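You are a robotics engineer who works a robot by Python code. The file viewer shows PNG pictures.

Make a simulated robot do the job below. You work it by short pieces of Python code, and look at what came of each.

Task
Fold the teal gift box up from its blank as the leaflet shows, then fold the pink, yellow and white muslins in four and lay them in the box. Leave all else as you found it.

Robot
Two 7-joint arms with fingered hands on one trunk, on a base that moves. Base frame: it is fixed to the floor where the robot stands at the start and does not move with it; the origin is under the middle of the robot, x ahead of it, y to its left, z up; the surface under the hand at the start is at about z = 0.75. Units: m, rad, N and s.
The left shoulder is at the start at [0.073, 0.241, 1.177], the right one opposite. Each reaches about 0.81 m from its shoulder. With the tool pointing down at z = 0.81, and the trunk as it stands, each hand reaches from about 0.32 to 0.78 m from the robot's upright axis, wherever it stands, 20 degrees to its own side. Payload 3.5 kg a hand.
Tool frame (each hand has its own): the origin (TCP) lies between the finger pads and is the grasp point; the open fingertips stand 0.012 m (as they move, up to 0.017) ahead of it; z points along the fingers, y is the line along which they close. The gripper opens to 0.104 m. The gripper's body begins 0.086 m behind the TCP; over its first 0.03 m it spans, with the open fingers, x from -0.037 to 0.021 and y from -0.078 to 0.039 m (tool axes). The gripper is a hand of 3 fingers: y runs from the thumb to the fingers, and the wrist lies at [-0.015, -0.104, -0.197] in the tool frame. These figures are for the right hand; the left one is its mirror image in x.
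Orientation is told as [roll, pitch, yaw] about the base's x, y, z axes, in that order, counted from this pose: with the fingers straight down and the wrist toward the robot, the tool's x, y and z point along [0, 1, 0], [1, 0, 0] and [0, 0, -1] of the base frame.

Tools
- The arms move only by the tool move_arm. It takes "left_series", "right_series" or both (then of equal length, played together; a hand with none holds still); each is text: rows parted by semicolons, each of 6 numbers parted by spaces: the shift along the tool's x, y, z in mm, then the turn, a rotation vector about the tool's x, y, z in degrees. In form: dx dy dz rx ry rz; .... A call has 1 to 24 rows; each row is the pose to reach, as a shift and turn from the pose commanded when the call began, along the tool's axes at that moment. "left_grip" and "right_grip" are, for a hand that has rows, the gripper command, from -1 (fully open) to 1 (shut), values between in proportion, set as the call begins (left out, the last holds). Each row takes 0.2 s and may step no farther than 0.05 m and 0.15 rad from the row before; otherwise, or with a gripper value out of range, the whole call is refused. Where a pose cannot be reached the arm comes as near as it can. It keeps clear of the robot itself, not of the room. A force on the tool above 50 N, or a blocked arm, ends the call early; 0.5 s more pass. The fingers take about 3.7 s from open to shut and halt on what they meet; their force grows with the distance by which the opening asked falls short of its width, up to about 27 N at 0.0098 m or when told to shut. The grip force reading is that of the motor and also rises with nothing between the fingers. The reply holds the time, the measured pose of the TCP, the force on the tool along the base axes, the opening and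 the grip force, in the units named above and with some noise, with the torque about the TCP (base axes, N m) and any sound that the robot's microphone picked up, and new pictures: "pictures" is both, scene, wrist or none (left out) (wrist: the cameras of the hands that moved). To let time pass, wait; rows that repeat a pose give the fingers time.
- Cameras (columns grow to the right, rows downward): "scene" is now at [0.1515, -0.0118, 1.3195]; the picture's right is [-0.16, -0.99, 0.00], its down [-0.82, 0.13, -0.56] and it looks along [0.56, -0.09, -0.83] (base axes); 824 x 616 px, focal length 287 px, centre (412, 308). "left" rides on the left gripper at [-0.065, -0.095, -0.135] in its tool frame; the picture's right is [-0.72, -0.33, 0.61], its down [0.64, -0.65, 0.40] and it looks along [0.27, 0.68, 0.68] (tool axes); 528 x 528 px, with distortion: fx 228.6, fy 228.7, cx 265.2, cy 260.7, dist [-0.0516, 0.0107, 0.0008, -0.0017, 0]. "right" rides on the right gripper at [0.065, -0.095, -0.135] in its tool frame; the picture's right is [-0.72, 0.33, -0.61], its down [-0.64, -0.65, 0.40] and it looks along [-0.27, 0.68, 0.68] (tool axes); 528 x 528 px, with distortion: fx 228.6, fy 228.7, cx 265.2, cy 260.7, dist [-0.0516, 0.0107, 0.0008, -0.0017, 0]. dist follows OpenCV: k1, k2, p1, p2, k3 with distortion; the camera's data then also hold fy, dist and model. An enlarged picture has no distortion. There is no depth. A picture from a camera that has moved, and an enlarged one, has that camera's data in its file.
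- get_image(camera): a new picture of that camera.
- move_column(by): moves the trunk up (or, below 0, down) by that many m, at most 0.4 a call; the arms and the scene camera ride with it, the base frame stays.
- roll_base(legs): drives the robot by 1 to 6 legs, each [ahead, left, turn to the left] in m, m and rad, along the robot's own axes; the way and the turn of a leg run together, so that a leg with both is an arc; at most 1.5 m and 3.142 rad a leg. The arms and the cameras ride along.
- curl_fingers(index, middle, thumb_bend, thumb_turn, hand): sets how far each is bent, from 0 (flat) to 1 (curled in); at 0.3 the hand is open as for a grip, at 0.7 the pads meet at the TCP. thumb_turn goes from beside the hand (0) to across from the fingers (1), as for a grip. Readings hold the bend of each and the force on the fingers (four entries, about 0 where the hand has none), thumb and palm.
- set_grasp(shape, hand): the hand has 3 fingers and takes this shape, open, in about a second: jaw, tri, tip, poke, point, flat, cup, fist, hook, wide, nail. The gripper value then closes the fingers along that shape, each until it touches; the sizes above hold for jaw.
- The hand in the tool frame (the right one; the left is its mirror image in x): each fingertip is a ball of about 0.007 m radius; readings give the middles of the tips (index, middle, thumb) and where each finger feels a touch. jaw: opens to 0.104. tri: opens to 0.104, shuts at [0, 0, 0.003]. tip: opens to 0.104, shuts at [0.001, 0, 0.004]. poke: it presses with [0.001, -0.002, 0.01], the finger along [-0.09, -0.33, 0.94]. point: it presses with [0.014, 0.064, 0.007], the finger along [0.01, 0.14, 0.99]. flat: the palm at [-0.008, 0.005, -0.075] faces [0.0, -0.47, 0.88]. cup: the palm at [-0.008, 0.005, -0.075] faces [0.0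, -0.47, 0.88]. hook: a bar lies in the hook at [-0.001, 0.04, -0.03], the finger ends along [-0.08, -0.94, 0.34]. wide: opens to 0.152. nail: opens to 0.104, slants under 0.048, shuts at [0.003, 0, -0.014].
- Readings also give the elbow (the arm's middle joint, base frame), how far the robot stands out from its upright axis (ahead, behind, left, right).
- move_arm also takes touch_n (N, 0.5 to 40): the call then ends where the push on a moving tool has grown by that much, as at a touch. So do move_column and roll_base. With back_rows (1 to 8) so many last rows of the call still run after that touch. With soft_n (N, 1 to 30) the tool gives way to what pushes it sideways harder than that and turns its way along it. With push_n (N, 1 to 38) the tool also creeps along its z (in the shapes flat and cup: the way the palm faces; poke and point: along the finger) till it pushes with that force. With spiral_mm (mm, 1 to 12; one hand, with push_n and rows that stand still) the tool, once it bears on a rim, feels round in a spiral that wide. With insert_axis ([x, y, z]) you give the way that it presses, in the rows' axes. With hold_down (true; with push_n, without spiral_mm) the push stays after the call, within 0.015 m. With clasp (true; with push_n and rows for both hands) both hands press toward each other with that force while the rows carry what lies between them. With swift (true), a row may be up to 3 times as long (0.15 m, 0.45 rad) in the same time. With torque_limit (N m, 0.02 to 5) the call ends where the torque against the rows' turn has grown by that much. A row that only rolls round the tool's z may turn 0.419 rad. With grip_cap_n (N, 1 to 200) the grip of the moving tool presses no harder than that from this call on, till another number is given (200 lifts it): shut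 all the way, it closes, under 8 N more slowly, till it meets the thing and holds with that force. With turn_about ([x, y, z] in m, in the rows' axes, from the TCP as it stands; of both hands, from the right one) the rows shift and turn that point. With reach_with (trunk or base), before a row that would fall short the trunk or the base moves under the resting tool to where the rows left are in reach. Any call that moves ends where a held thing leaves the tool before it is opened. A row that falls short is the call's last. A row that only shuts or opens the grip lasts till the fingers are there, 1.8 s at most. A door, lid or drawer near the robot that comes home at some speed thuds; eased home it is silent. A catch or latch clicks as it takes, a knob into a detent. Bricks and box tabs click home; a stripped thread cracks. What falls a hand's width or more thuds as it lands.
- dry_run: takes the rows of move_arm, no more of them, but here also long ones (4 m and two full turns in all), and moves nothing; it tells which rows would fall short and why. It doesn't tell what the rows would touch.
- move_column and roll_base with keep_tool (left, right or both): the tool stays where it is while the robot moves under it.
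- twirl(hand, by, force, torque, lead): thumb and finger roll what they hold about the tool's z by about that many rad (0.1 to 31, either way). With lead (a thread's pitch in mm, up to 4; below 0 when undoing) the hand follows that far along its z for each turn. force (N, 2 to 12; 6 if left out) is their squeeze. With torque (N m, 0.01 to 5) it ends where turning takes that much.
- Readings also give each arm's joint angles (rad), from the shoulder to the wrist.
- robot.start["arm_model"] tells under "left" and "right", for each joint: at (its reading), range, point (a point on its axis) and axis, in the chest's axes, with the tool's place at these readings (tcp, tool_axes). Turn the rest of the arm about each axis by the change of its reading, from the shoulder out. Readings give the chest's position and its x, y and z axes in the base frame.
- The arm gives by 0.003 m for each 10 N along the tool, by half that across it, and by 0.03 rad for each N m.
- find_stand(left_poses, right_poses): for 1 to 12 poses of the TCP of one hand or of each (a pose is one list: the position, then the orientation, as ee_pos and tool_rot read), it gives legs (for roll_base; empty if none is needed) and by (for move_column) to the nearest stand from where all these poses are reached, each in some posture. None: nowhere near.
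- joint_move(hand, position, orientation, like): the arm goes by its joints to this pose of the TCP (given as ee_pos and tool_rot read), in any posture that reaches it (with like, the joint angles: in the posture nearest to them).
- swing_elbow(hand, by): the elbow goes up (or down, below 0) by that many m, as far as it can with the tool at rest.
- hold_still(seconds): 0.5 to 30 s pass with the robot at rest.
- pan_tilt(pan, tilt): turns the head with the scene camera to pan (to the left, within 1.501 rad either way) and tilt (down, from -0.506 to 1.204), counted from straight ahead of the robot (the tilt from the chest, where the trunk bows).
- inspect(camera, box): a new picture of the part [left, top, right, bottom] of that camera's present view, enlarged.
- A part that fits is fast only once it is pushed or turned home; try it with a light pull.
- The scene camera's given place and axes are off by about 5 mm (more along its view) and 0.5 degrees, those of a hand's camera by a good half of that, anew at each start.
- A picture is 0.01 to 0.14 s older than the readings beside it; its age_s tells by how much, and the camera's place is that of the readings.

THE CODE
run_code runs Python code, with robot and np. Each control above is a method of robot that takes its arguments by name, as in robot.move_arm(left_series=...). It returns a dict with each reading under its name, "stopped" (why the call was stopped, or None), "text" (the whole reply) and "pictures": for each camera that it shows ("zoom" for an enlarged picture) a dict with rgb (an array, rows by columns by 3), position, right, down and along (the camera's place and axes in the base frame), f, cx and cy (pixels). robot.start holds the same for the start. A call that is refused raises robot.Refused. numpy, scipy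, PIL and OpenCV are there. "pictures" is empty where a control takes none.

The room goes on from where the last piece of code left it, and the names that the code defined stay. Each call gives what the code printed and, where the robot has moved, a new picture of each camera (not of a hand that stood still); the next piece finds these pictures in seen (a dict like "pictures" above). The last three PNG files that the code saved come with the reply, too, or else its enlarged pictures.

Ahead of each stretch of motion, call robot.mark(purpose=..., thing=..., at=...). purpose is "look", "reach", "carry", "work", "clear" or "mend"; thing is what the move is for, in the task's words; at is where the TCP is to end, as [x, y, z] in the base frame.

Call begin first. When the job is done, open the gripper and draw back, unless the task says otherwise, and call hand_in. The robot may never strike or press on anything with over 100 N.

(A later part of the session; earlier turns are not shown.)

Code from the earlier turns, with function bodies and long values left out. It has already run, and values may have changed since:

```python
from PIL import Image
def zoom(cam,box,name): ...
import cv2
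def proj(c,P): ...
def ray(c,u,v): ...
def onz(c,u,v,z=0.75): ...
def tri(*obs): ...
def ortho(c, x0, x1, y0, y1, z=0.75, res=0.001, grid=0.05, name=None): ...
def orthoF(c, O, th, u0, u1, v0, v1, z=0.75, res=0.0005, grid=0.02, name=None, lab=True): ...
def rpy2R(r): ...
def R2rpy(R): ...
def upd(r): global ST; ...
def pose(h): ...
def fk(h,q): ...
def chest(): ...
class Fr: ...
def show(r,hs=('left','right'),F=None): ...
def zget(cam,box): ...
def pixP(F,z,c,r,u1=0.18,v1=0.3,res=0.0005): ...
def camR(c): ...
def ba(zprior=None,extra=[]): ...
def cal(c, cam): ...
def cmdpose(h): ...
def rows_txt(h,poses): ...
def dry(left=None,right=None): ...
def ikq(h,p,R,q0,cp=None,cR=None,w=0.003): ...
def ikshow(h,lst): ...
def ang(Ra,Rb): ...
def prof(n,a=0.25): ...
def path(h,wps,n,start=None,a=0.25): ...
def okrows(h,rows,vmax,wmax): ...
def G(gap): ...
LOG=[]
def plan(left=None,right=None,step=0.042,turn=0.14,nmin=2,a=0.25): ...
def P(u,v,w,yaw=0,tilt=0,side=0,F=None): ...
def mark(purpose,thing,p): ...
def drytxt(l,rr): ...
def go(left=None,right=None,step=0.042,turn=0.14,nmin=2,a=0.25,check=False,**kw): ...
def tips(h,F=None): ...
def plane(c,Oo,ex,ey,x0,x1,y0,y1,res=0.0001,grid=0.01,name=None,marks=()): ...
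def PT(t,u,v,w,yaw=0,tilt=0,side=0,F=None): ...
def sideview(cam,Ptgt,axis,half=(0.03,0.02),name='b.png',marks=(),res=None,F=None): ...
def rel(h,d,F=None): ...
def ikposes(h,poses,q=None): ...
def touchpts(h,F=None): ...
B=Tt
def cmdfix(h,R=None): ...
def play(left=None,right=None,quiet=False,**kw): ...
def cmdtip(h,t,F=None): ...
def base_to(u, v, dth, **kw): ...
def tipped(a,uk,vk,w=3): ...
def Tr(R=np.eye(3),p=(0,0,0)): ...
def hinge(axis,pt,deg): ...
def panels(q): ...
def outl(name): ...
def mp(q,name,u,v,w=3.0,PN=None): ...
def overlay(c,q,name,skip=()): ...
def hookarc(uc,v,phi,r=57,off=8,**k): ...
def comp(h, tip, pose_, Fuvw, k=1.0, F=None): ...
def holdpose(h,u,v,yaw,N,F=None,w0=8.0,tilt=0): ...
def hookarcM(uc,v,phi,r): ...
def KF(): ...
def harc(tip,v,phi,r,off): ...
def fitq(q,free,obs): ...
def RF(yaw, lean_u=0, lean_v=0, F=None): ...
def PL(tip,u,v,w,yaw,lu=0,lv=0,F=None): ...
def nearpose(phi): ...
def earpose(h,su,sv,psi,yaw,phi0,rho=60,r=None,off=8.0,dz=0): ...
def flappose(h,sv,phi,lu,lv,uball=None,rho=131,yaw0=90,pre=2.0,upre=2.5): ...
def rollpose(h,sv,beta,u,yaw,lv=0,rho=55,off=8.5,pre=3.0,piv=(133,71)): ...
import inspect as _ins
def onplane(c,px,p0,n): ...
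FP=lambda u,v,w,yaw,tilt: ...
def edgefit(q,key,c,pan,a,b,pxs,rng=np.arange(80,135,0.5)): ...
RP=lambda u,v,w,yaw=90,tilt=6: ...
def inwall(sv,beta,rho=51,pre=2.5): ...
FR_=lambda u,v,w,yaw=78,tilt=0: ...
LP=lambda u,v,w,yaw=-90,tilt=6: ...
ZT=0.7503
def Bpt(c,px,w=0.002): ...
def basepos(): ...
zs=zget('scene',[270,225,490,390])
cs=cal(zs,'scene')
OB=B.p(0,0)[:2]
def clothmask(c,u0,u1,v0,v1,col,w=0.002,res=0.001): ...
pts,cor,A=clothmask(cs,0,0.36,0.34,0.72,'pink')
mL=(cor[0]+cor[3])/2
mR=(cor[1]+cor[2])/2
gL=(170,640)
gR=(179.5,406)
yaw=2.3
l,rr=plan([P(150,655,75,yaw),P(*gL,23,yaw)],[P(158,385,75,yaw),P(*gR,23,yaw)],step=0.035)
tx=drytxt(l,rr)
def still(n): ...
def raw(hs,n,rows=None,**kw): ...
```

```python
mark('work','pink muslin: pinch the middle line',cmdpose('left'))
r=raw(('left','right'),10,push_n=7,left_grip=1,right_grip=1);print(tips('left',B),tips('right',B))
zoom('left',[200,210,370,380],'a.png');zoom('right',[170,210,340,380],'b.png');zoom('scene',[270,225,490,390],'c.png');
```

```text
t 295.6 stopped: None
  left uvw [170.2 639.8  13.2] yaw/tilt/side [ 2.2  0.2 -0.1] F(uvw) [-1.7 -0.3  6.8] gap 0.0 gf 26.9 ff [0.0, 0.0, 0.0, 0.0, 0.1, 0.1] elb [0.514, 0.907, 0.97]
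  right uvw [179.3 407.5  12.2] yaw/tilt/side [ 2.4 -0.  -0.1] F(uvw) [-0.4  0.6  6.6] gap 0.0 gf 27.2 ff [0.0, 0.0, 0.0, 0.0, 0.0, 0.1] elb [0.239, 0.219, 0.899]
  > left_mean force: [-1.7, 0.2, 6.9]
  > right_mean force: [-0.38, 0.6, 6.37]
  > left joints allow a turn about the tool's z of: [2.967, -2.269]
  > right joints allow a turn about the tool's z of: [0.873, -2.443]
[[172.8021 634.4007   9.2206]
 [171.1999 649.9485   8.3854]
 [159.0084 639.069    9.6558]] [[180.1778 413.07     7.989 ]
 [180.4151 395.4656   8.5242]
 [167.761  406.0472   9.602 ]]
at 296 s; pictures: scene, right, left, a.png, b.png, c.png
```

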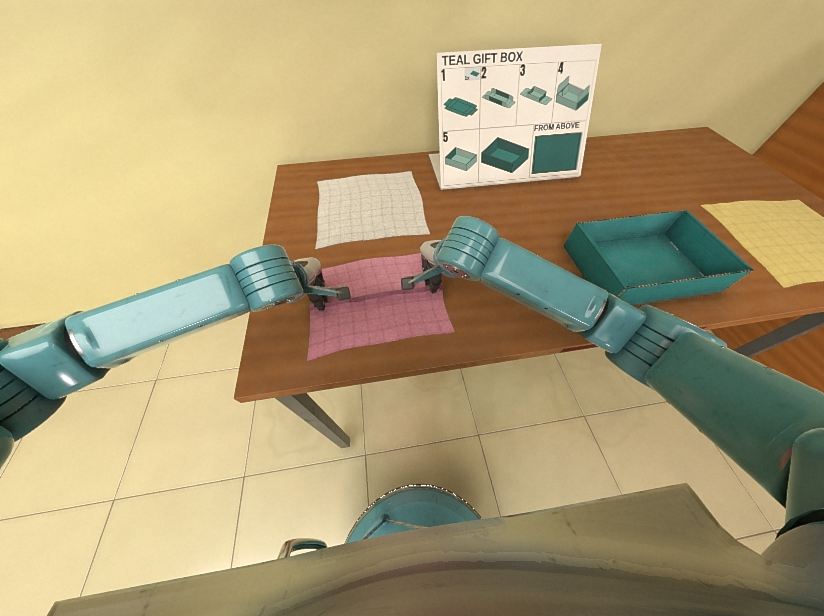

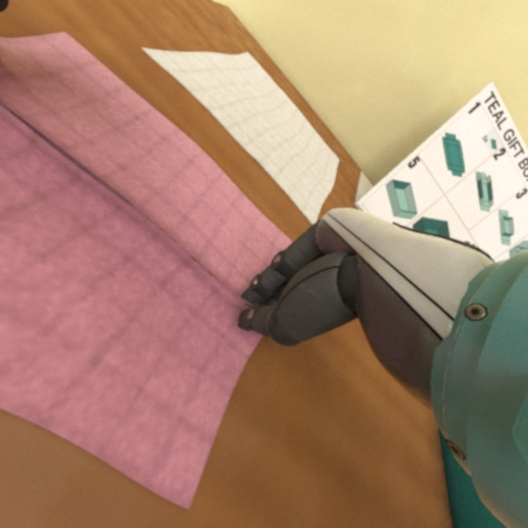

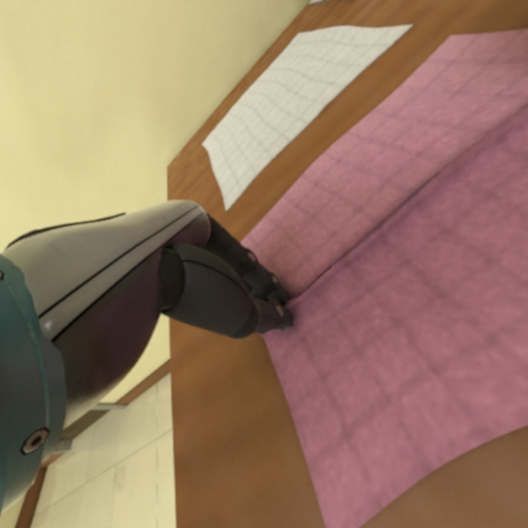

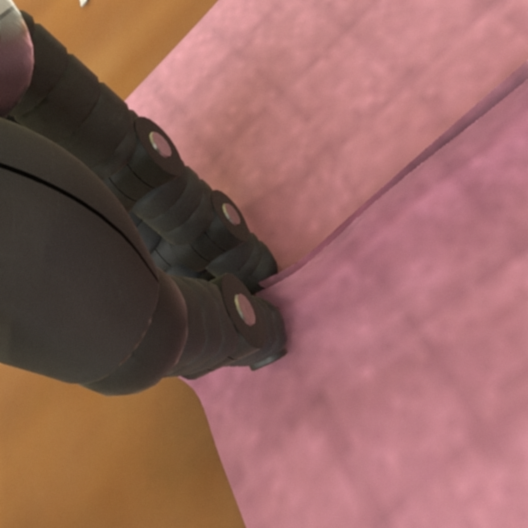

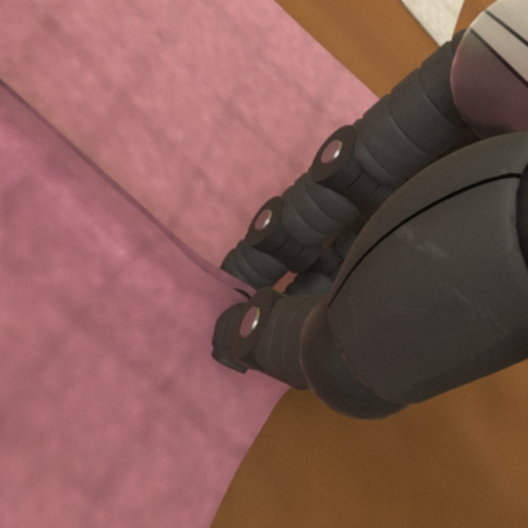

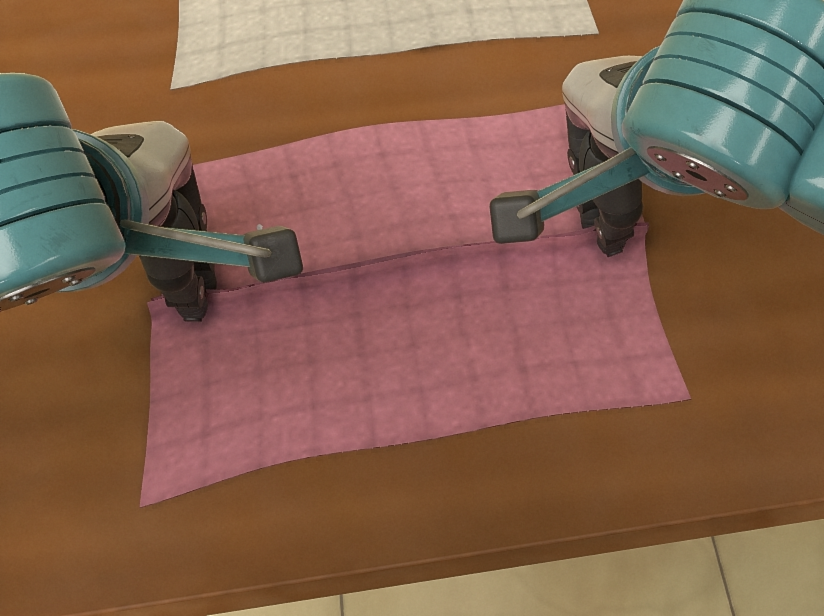

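```python
zs=zget('scene',[270,225,490,390]);cs=cal(zs,'scene')
orthoF(cs,OB,B.th,0.0,0.36,0.34,0.72,z=ZT+0.002,name='a.png');
print(cmdpose('left')[0],B.inv(cmdpose('left')[0])*1000,B.inv(cmdpose('right')[0])*1000)
```

```text
[0.6339 0.5836 0.7598] [170.2728 640.2386   9.4667] [179.0213 406.7466   7.5333]
at 296 s; pictures: a.png
```

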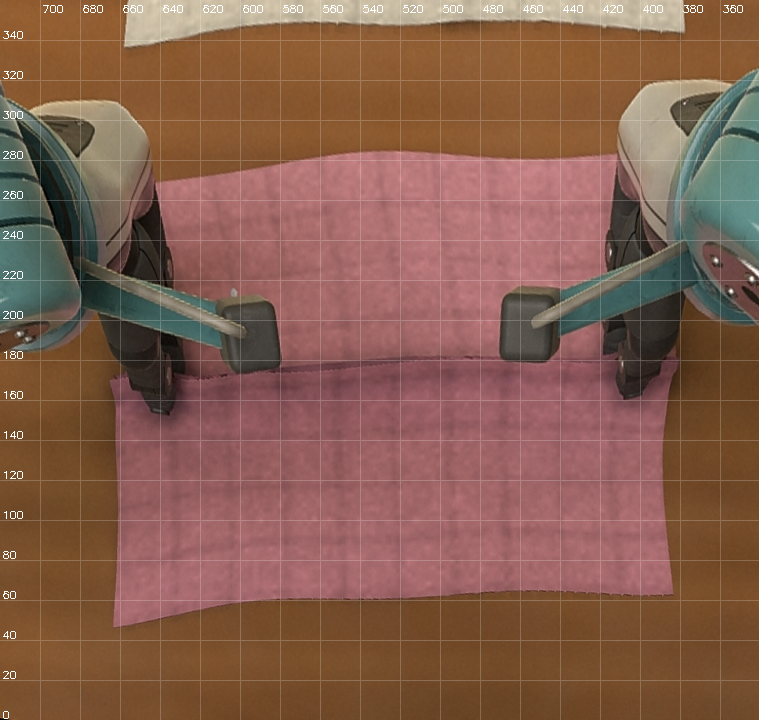

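```python
def two(du,w,tilt=0,dv=0): return P(gL[0]+du,gL[1]+dv,w,yaw,tilt),P(gR[0]+du,gR[1]+dv,w,yaw,tilt)
W=[two(8,50),two(45,102),two(88,140)]
l=path('left',[w[0] for w in W],9);rr=path('right',[w[1] for w in W],9)
tx=drytxt(l,rr);assert 'every row is in reach' in tx,tx
mark('work','pink muslin: first fold',l[-1])
r=play(l,rr)
zoom('scene',[270,180,490,345],'c.png');
```

```text
t 298.0 stopped: None
  left uvw [257.8 640.5 140. ] yaw/tilt/side [ 2.2 -0.1 -0. ] F(uvw) [-0.  -1.5 -0.6] gap 0.0 gf 27.0 ff [0.1, 0.0, 0.0, 0.1, 0.1, 0.0] elb [0.541, 0.863, 1.035]
  right uvw [268.4 406.2 140.5] yaw/tilt/side [ 2.4 -0.2 -0.1] F(uvw) [0.2 1.6 0.2] gap 0.0 gf 26.4 ff [0.1, 0.0, 0.0, 0.0, 0.0, 0.0] elb [0.314, 0.236, 0.976]
  > left joints allow a turn about the tool's z of: [1.745, -1.571]
  > right joints allow a turn about the tool's z of: [1.396, -1.571]
at 298 s; pictures: scene, right, left, c.png
```

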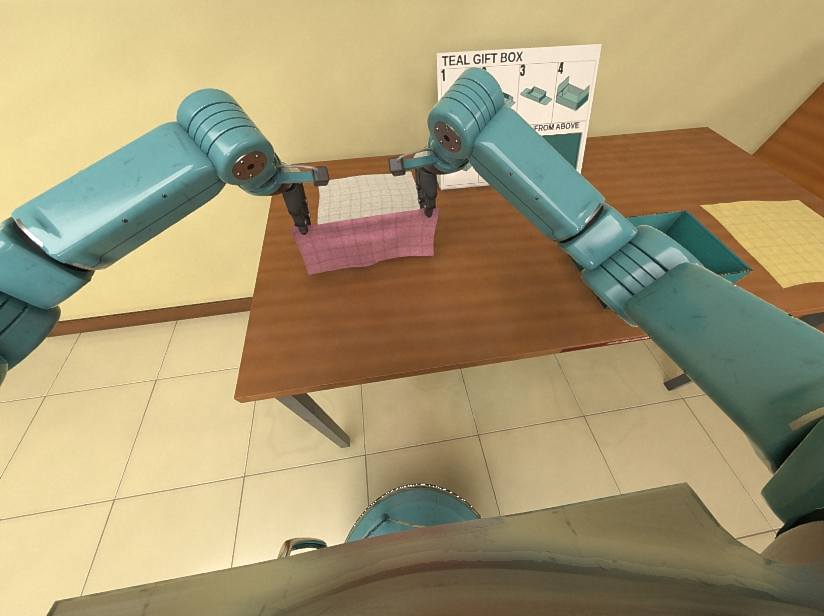

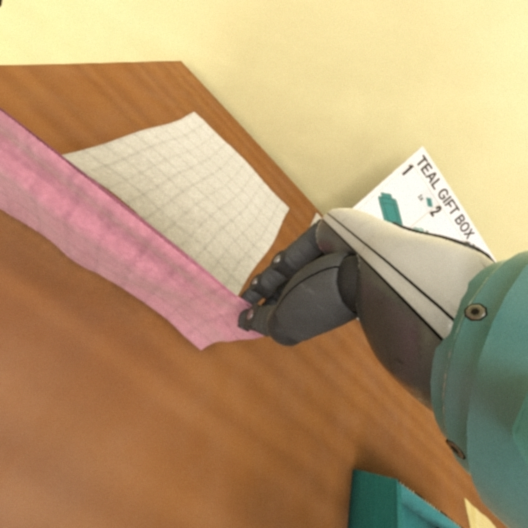

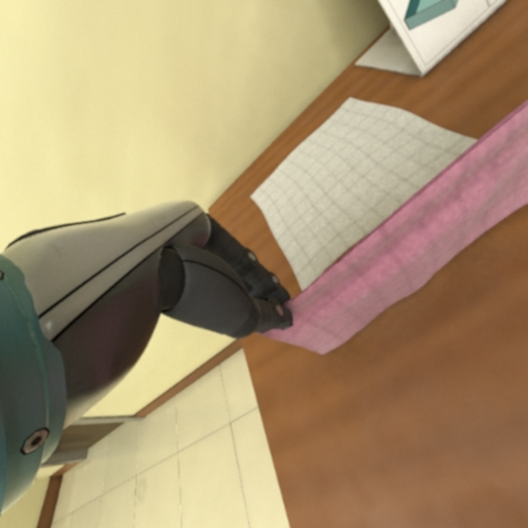

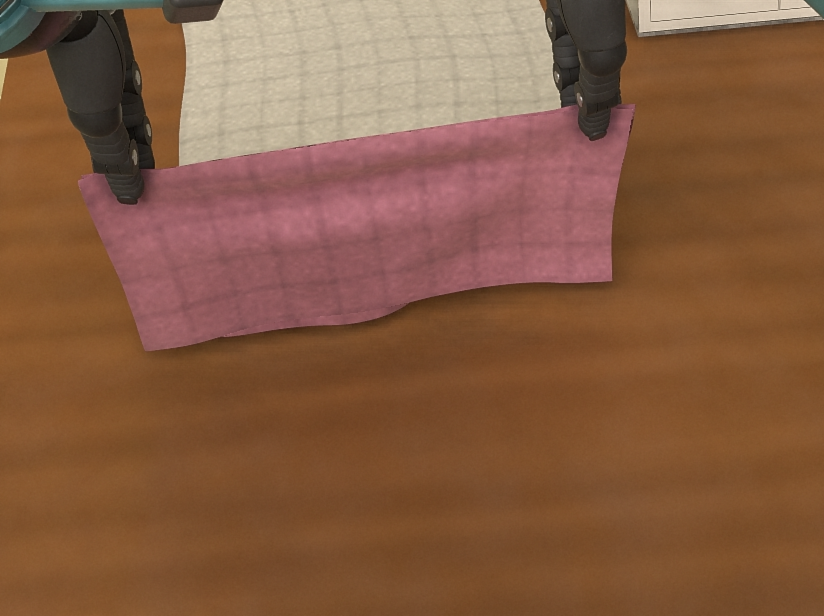

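```python
zs=zget('scene',[270,180,490,345]);cs=cal(zs,'scene');cL=cal(seen['left'],'left');cR=cal(seen['right'],'right')
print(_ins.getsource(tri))
for nm,o in(('BL',[(cs,146,350),(cL,323,353)]),('BR',[(cs,612,281),(cR,203,349)]),('TL',[(cs,79,179),(cL,271,336)]),('TR',[(cs,635,105),(cR,262,337)])):
    try: x=tri(o)
    except Exception: x=tri([(c,(a,b)) for c,a,b in o])
    X_=x[0] if isinstance(x,tuple) else x;print(nm,np.round(B.inv(X_)*1000,1),x[1] if isinstance(x,tuple) else '')
```

```text
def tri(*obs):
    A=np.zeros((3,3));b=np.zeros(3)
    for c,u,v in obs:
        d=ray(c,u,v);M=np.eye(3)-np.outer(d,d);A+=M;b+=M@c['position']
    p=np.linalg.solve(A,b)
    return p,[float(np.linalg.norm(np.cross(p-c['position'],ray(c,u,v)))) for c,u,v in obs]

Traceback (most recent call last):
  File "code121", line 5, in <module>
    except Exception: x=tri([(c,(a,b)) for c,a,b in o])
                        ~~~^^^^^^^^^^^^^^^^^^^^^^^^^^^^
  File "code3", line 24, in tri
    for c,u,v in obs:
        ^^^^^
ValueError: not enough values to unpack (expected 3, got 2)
at 299 s; pictures: 480_zoom.png
```

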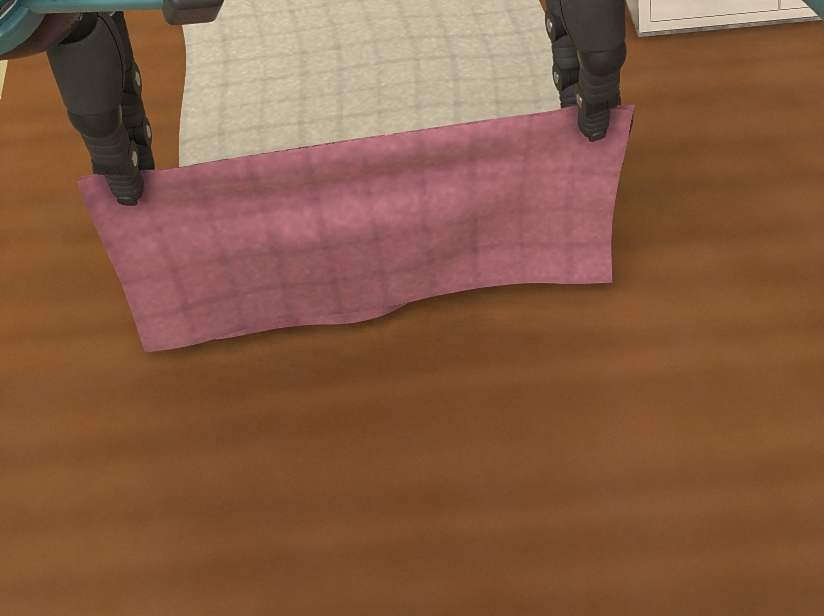

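```python
def T3(*o):
    x=tri(*o);return np.round(B.inv(x[0])*1000,1),np.round(np.array(x[1])*1000,1)
for nm,o in(('BL',[(cs,146,351),(cL,323,353)]),('BR',[(cs,612,282),(cR,203,349)]),('TL',[(cs,79,180),(cL,271,336)]),('TR',[(cs,635,106),(cR,262,337)])): print(nm,T3(*o))
```

```text
BL (array([249.6, 666.8,  12.3]), array([0.3, 0.3]))
BR (array([260.8, 385.1,  12.3]), array([0.7, 0.7]))
TL (array([236.7, 652.9, 144.9]), array([5.1, 5.1]))
TR (array([248.7, 387.5, 144.7]), array([4.4, 4.4]))
at 299 s; pictures: none, as the robot has not moved
```

```python
W=[two(76,128,2),two(48,103,6),two(10,70,12),two(-25,40,17),two(-53,18,20)]
l=path('left',[w[0] for w in W],12);rr=path('right',[w[1] for w in W],12)
tx=drytxt(l,rr);assert 'every row is in reach' in tx,tx
mark('work','pink muslin: first fold',l[-1])
r=play(l,rr)
zs=zoom('scene',[270,225,490,390],'c.png');cs=cal(zs,'scene');orthoF(cs,OB,B.th,0.0,0.36,0.34,0.72,z=ZT+0.003,name='a.png');
```

```text
t 301.6 stopped: None
  left uvw [117.3 640.1  17.8] yaw/tilt/side [ 2.5 19.9 -0.3] F(uvw) [ 0.6 -1.1 -1.6] gap 0.0 gf 27.3 ff [0.1, 0.0, 0.1, 0.0, 0.0, 0.0] elb [0.487, 0.938, 0.94]
  right uvw [126.8 406.2  18.7] yaw/tilt/side [ 2.3 19.8  0.1] F(uvw) [0.  1.2 0.7] gap 0.0 gf 27.8 ff [0.0, 0.0, 0.0, 0.1, 0.0, 0.0] elb [0.17, 0.204, 0.873]
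  > left joints allow a turn about the tool's z of: [1.571, -1.222]
  > right joints allow a turn about the tool's z of: [1.396, -5.061]
at 302 s; pictures: scene, right, left, c.png, a.png
```

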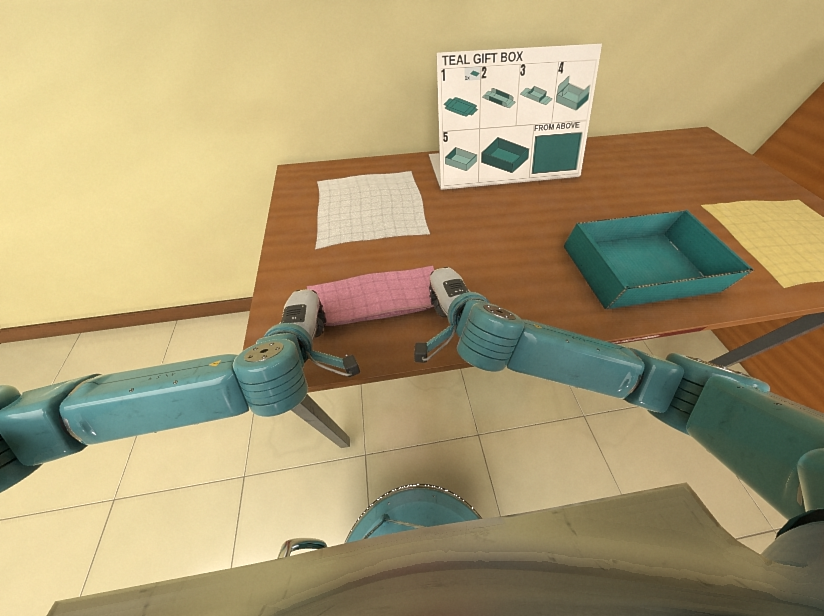

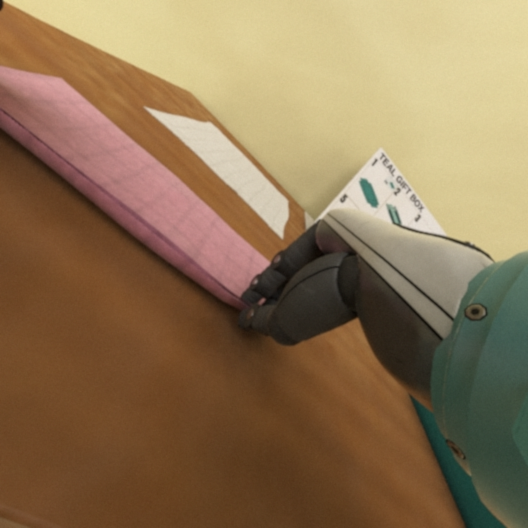

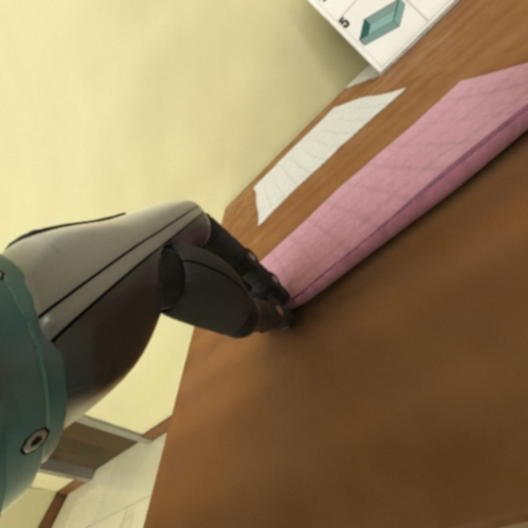

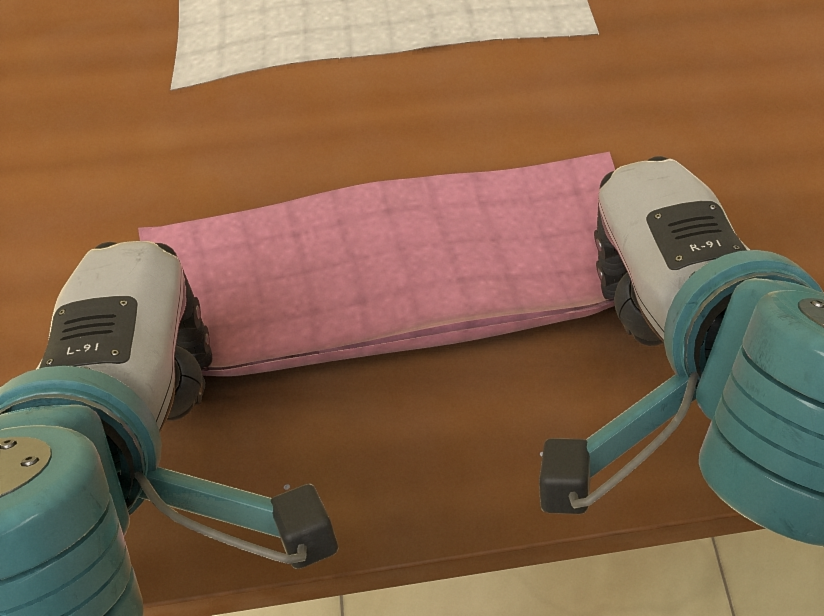

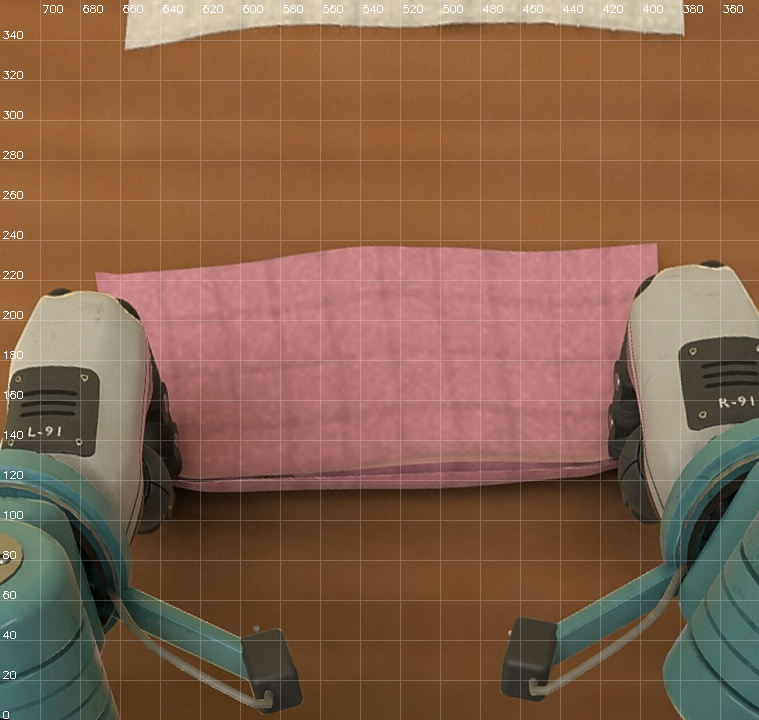

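```python
W=[two(-59,21,20)]
l=path('left',[w[0] for w in W],5);rr=path('right',[w[1] for w in W],5)
mark('clear','pink muslin',l[-1])
l2=path('left',[two(-72,50,16)[0],P(70,720,115,0,4)],8,start=l[-1]);r2=path('right',[two(-72,50,16)[1],P(105,370,115,40,4)],8,start=rr[-1])
tx=drytxt(l+l2,rr+r2);assert 'every row is in reach' in tx,tx
assert okrows('right',rr+r2,0.05,0.15)
r=play(l+l2,rr+r2,left_grip=G(0.04),right_grip=G(0.04))
zs=zoom('scene',[280,240,470,382],'c.png');cs=cal(zs,'scene');orthoF(cs,OB,B.th,0.04,0.30,0.34,0.72,z=ZT+0.004,name='a.png');
```

```text
t 306.3 stopped: None
  left uvw [ 70.1 720.7 114.6] yaw/tilt/side [ 0.2  4.1 -0.2] F(uvw) [ 0.3 -0.1 -1.3] gap 0.0403 gf 0.0 ff [0.1, 0.1, 0.0, 0.0, 0.1, 0.0] elb [0.477, 1.024, 1.023]
  right uvw [105.3 370.2 114.7] yaw/tilt/side [40.  4. -0.] F(uvw) [ 0.4 -0.1  0.1] gap 0.0384 gf 0.0 ff [0.1, 0.0, 0.0, 0.0, 0.0, 0.1] elb [0.17, 0.129, 0.9681]
  > left joints allow a turn about the tool's z of: [4.363, -1.396]
  > right joints allow a turn about the tool's z of: [2.269, -3.491]
at 306 s; pictures: scene, right, left, c.png, a.png
```

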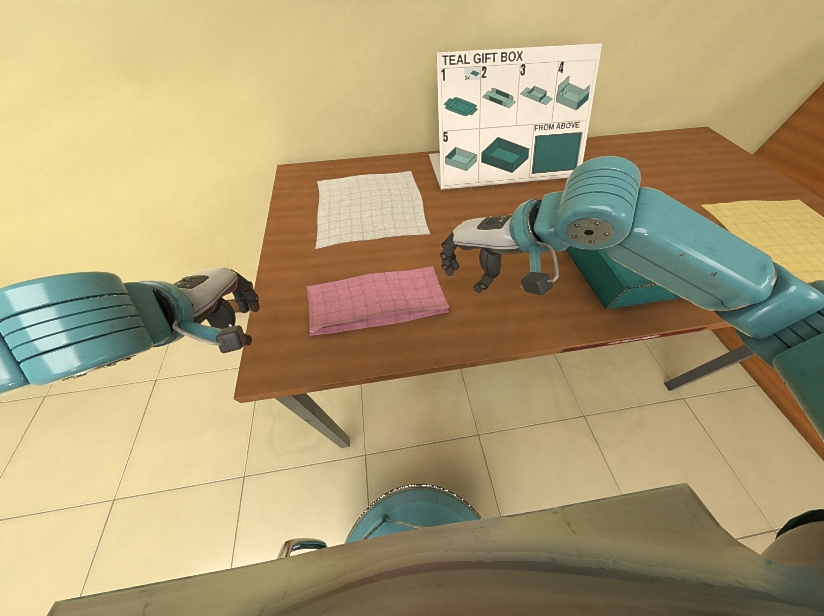

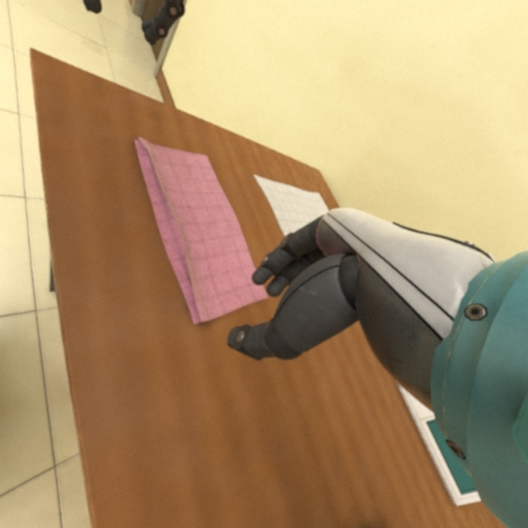

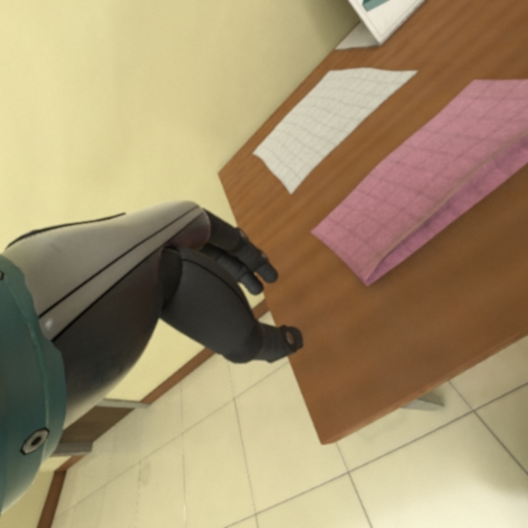

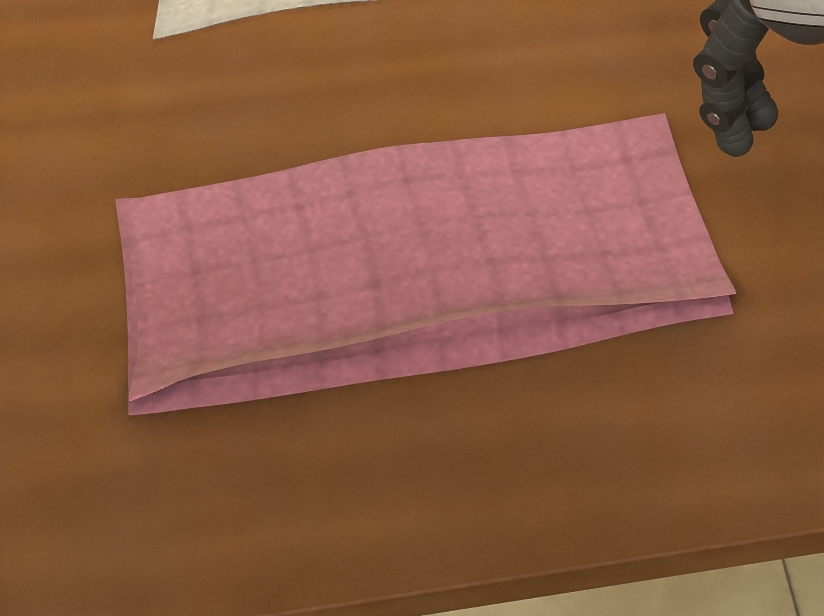

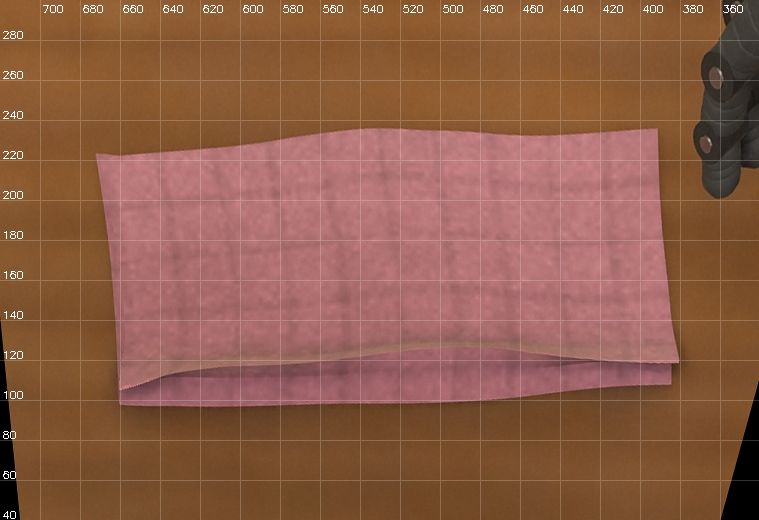

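```python
zr=zoom('right',[140,240,260,360],'a.png');zl=zoom('left',[320,190,440,310],'b.png');zs2=zoom('scene',[415,280,465,325],'c.png')
```

```text
at 306 s; pictures: a.png, b.png, c.png
```

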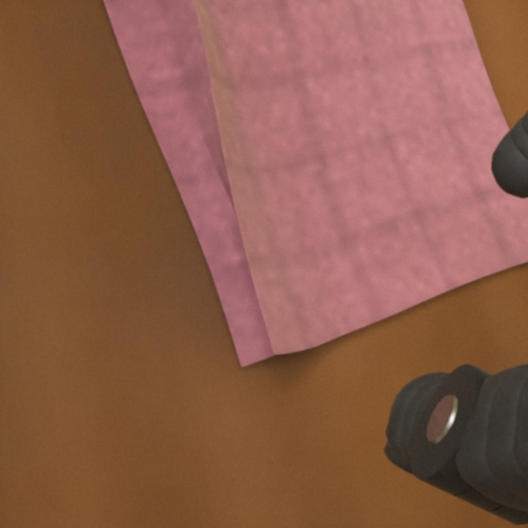

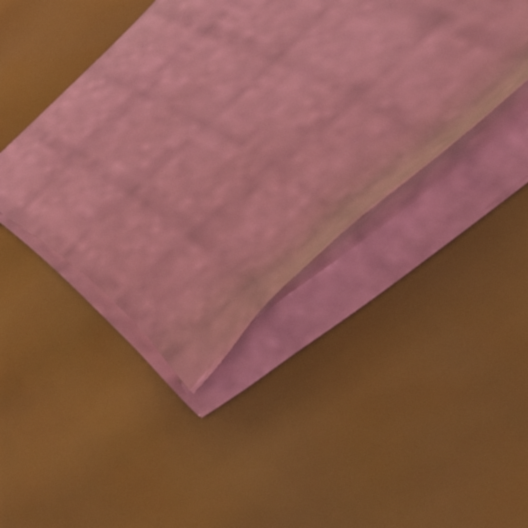

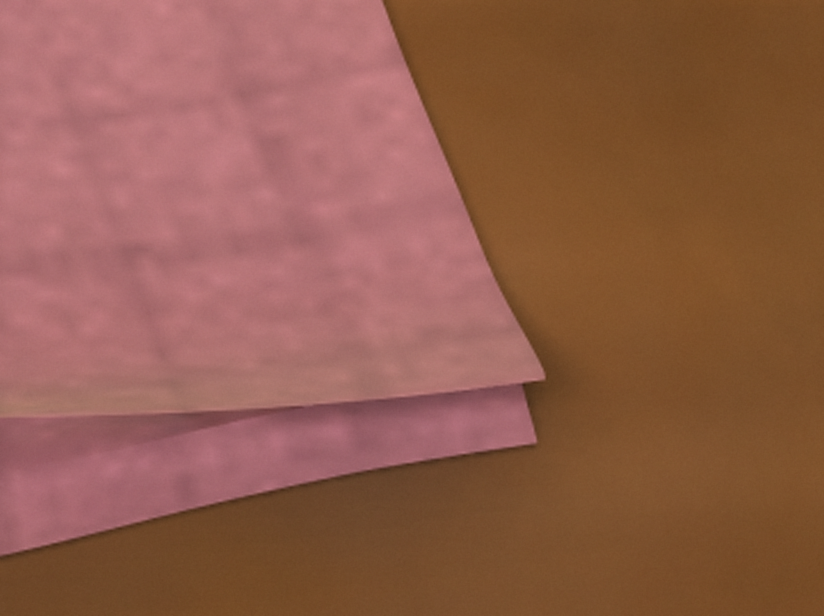

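```python
cR=cal(zr,'right');cL=cal(zl,'left');cs2=cal(zs2,'scene')
print('R top',T3((cs2,545,380),(cR,274,354)),'R low',T3((cs2,537,443),(cR,241,367)))
print('L top',T3((cs,129,401),(cL,194,392)),'L low',T3((cs,128,415),(cL,201,417)))
cLf=cal(seen['left'],'left');cRf=cal(seen['right'],'right')
print('far L',T3((cs,116,199),(cLf,311,232),(cRf,207,155)),'far R',T3((cs,665,113),(cLf,473,79)))
```

```text
R top (array([114.2, 382.5,  10.9]), array([0.2, 0.2])) R low (array([110.8, 383.3,  -0.7]), array([0.1, 0.1]))
L top (array([101.4, 658.5,   9.7]), array([0.1, 0.1])) L low (array([ 99.4, 661.3,   1.4]), array([0.1, 0.1]))
far L (array([225.2, 672.7,   1.1]), array([0.3, 1.7, 1.5])) far R (array([239.1, 390.5,   0.9]), array([0.4, 0.4]))
at 306 s; pictures: none, as the robot has not moved
```

```python
sN=(130,521);sF=(210,528.5);ya=2.5
l,rr=plan([P(175,590,85,ya-65),P(*sF,22,ya-90)],[P(125,480,80,ya+75),P(*sN,22,ya+90)],step=0.035)
tx=drytxt(l,rr);print(len(l),tx)
```

```text
14 every row is in reach
left fingertips at the last pose, as now bent (base frame): [[0.621, 0.441, 0.768], [0.637, 0.436, 0.768], [0.642, 0.492, 0.769]]
right fingertips at the last pose, as now bent (base frame): [[0.559, 0.512, 0.769], [0.575, 0.507, 0.769], [0.548, 0.457, 0.769]]
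at 306 s; pictures: scene
```

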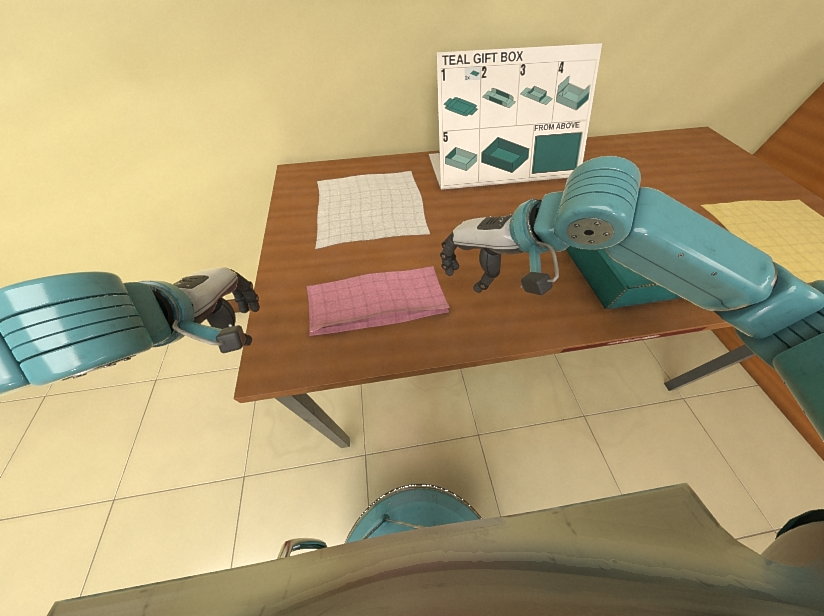

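```python
mark('reach','pink muslin',l[-1])
r=play(l,rr,left_grip=G(0.026),right_grip=G(0.026))
r=raw(('left','right'),5,rows='0 0 3 0 0 0;0 0 6 0 0 0;0 0 6 0 0 0;0 0 6 0 0 0;0 0 6 0 0 0',push_n=8);print(tips('left',B),tips('right',B))
zs=zoom('scene',[280,240,470,382],'c.png');cs=cal(zs,'scene');orthoF(cs,OB,B.th,0.04,0.30,0.34,0.72,z=ZT+0.003,name='a.png');
```

```text
t 310.0 stopped: None
  left uvw [209.4 529.1  21.9] yaw/tilt/side [-87.3   0.1  -0.2] F(uvw) [-0.1 -0.  -0.3] gap 0.0267 gf 0.1 ff [0.1, 0.0, 0.0, 0.1, 0.0, 0.1] elb [0.526, 0.795, 0.992]
  right uvw [129.9 520.7  21.8] yaw/tilt/side [92.5 -0.3 -0.1] F(uvw) [ 0.7 -0.2  0.6] gap 0.0242 gf 0.0 ff [0.0, 0.0, 0.0, 0.1, 0.0, 0.0] elb [0.298, 0.243, 0.942]
  > left joints allow a turn about the tool's z of: [0.349, -1.571]
  > right joints allow a turn about the tool's z of: [2.094, -1.222]
t 311.6 stopped: None
  left uvw [209.9 528.1  12.5] yaw/tilt/side [-87.2   0.3  -0.1] F(uvw) [-1.4  2.3  9. ] gap 0.0257 gf 0.1 ff [0.1, 0.0, 0.0, 0.0, 0.1, 0.0] elb [0.524, 0.791, 0.987]
  right uvw [130.1 521.8  12.3] yaw/tilt/side [92.4  0.1 -0.2] F(uvw) [1.3 0.  6.3] gap 0.0276 gf 0.0 ff [0.0, 0.0, 0.0, 0.1, 0.0, 0.0] elb [0.297, 0.245, 0.937]
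  > left_mean force: [-0.27, 2.4, 9.45]
  > right_mean force: [1.34, -0.52, 7.59]
  > left joints allow a turn about the tool's z of: [0.349, -1.571]
  > right joints allow a turn about the tool's z of: [2.269, -1.047]
[[204.2337 508.6332   9.0088]
 [221.8952 509.8065   7.9719]
 [208.227  549.1865   9.8952]] [[122.1316 540.8739   8.9172]
 [139.6344 541.2115   8.4689]
 [130.6861 501.5953  10.7587]]
at 312 s; pictures: scene, right, left, c.png, a.png
```

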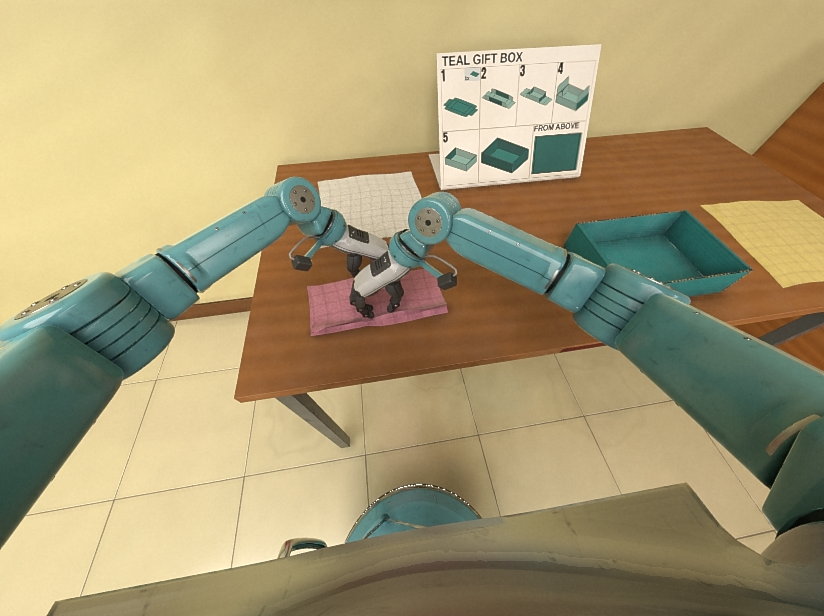

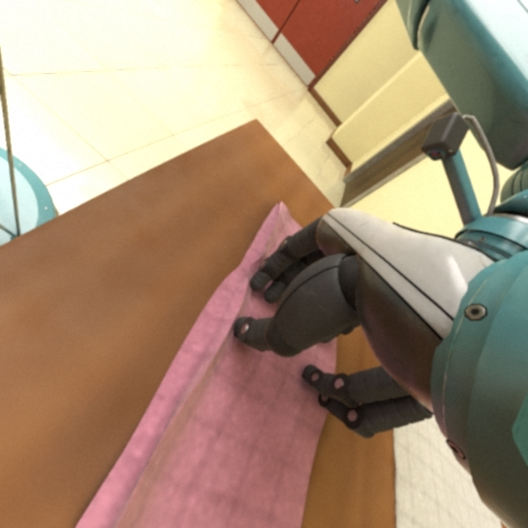

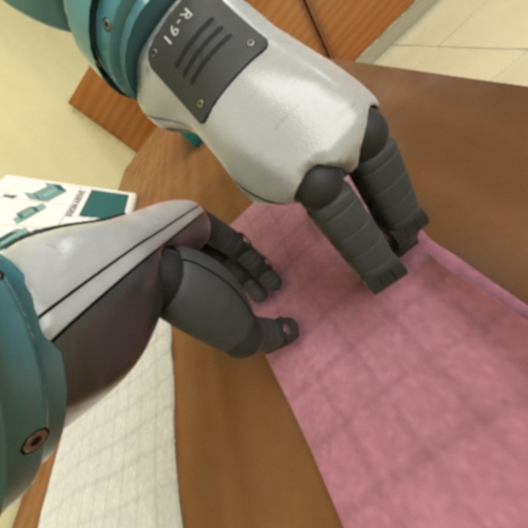

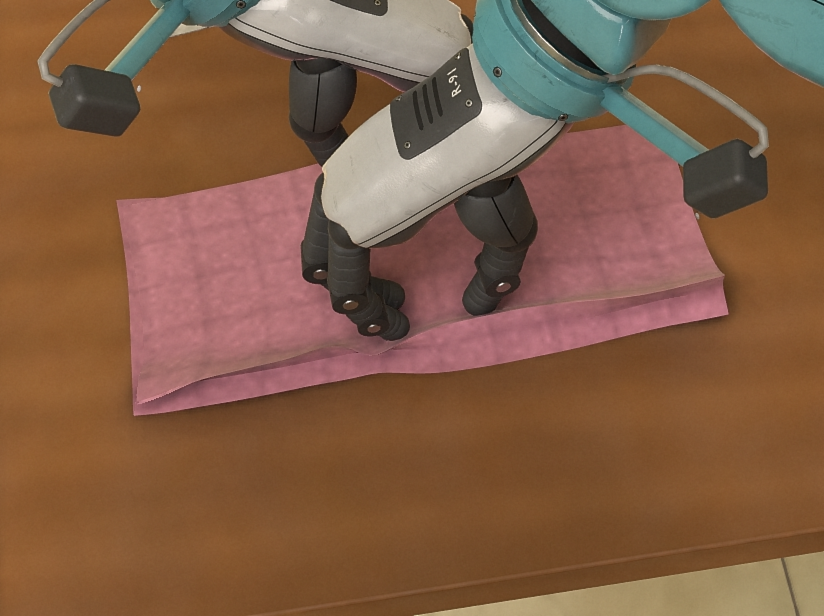

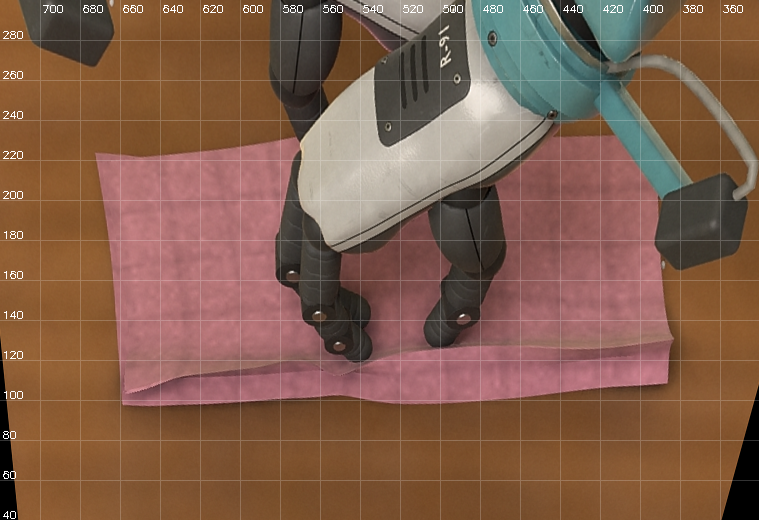

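```python
mark('work','pink muslin: pinch the middle line',cmdpose('right'))
r=raw(('left','right'),6,push_n=8,left_grip=1,right_grip=1);print(tips('left',B),tips('right',B))
zs=zoom('scene',[280,240,470,382],'c.png');cs=cal(zs,'scene');orthoF(cs,OB,B.th,0.04,0.30,0.34,0.72,z=ZT+0.003,name='a.png');
```

```text
t 314.5 stopped: None
  left uvw [209.  527.9  11.8] yaw/tilt/side [-87.3   0.3  -0.3] F(uvw) [-2.5  1.6  8.6] gap 0.0 gf 27.1 ff [0.0, 0.0, 0.0, 0.0, 0.0, 0.0] elb [0.523, 0.791, 0.987]
  right uvw [132.2 521.4  12.9] yaw/tilt/side [92.4  0.3 -0.5] F(uvw) [5.4 0.2 8.1] gap 0.0 gf 27.3 ff [0.1, 0.1, 0.1, 0.0, 0.0, 0.0] elb [0.296, 0.245, 0.937]
  > left_mean force: [-2.34, 1.9, 7.79]
  > right_mean force: [4.82, -0.89, 7.55]
  > left joints allow a turn about the tool's z of: [0.349, -1.571]
  > right joints allow a turn about the tool's z of: [2.269, -1.047]
[[202.5823 525.0194   8.2456]
 [216.8989 529.4163  10.1545]
 [208.0967 537.6042   9.7536]] [[124.5884 530.4381  11.5818]
 [139.6744 526.9846   8.5955]
 [130.0515 517.4634  10.1599]]
at 315 s; pictures: scene, right, left, c.png, a.png
```

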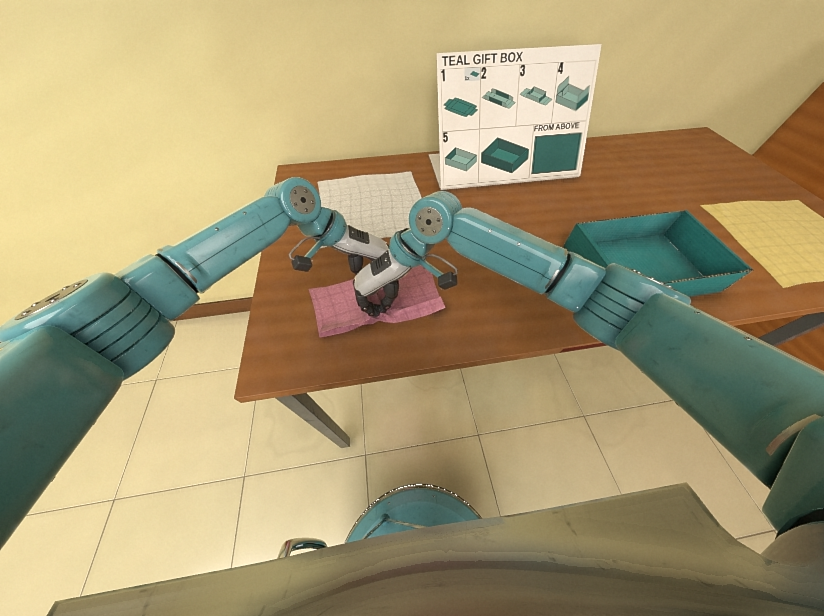

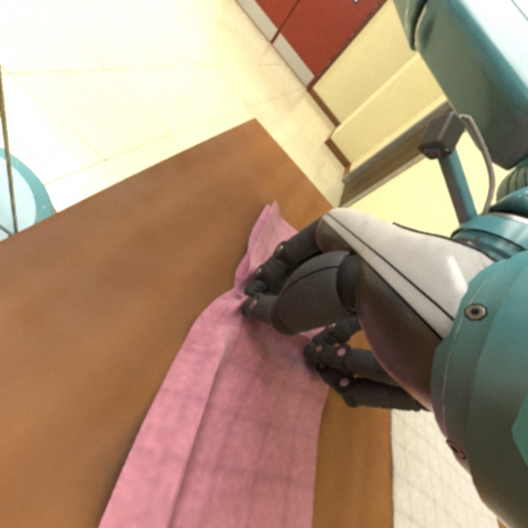

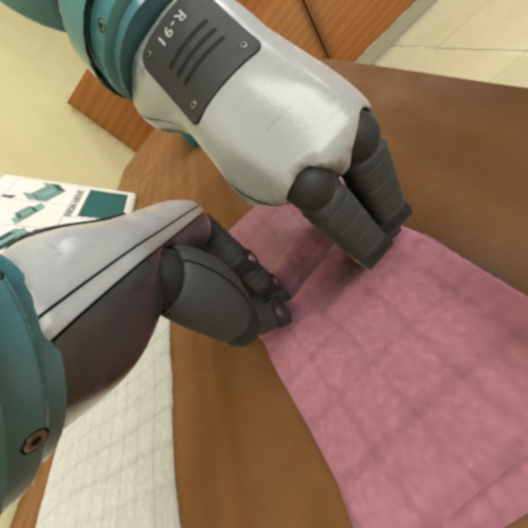

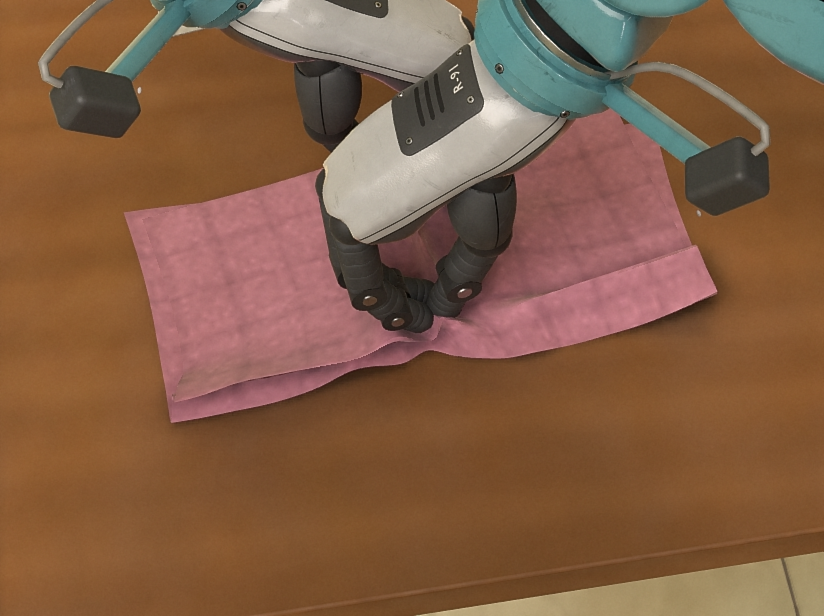

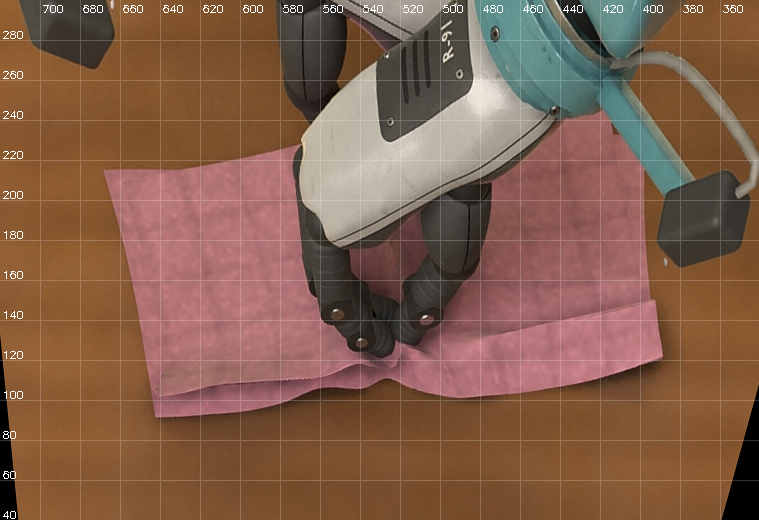

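```python
zoom('scene',[300,275,360,345],'a.png');zoom('left',[220,200,400,380],'b.png');zoom('right',[190,240,370,420],'c.png');
```

```text
at 315 s; pictures: a.png, b.png, c.png
```

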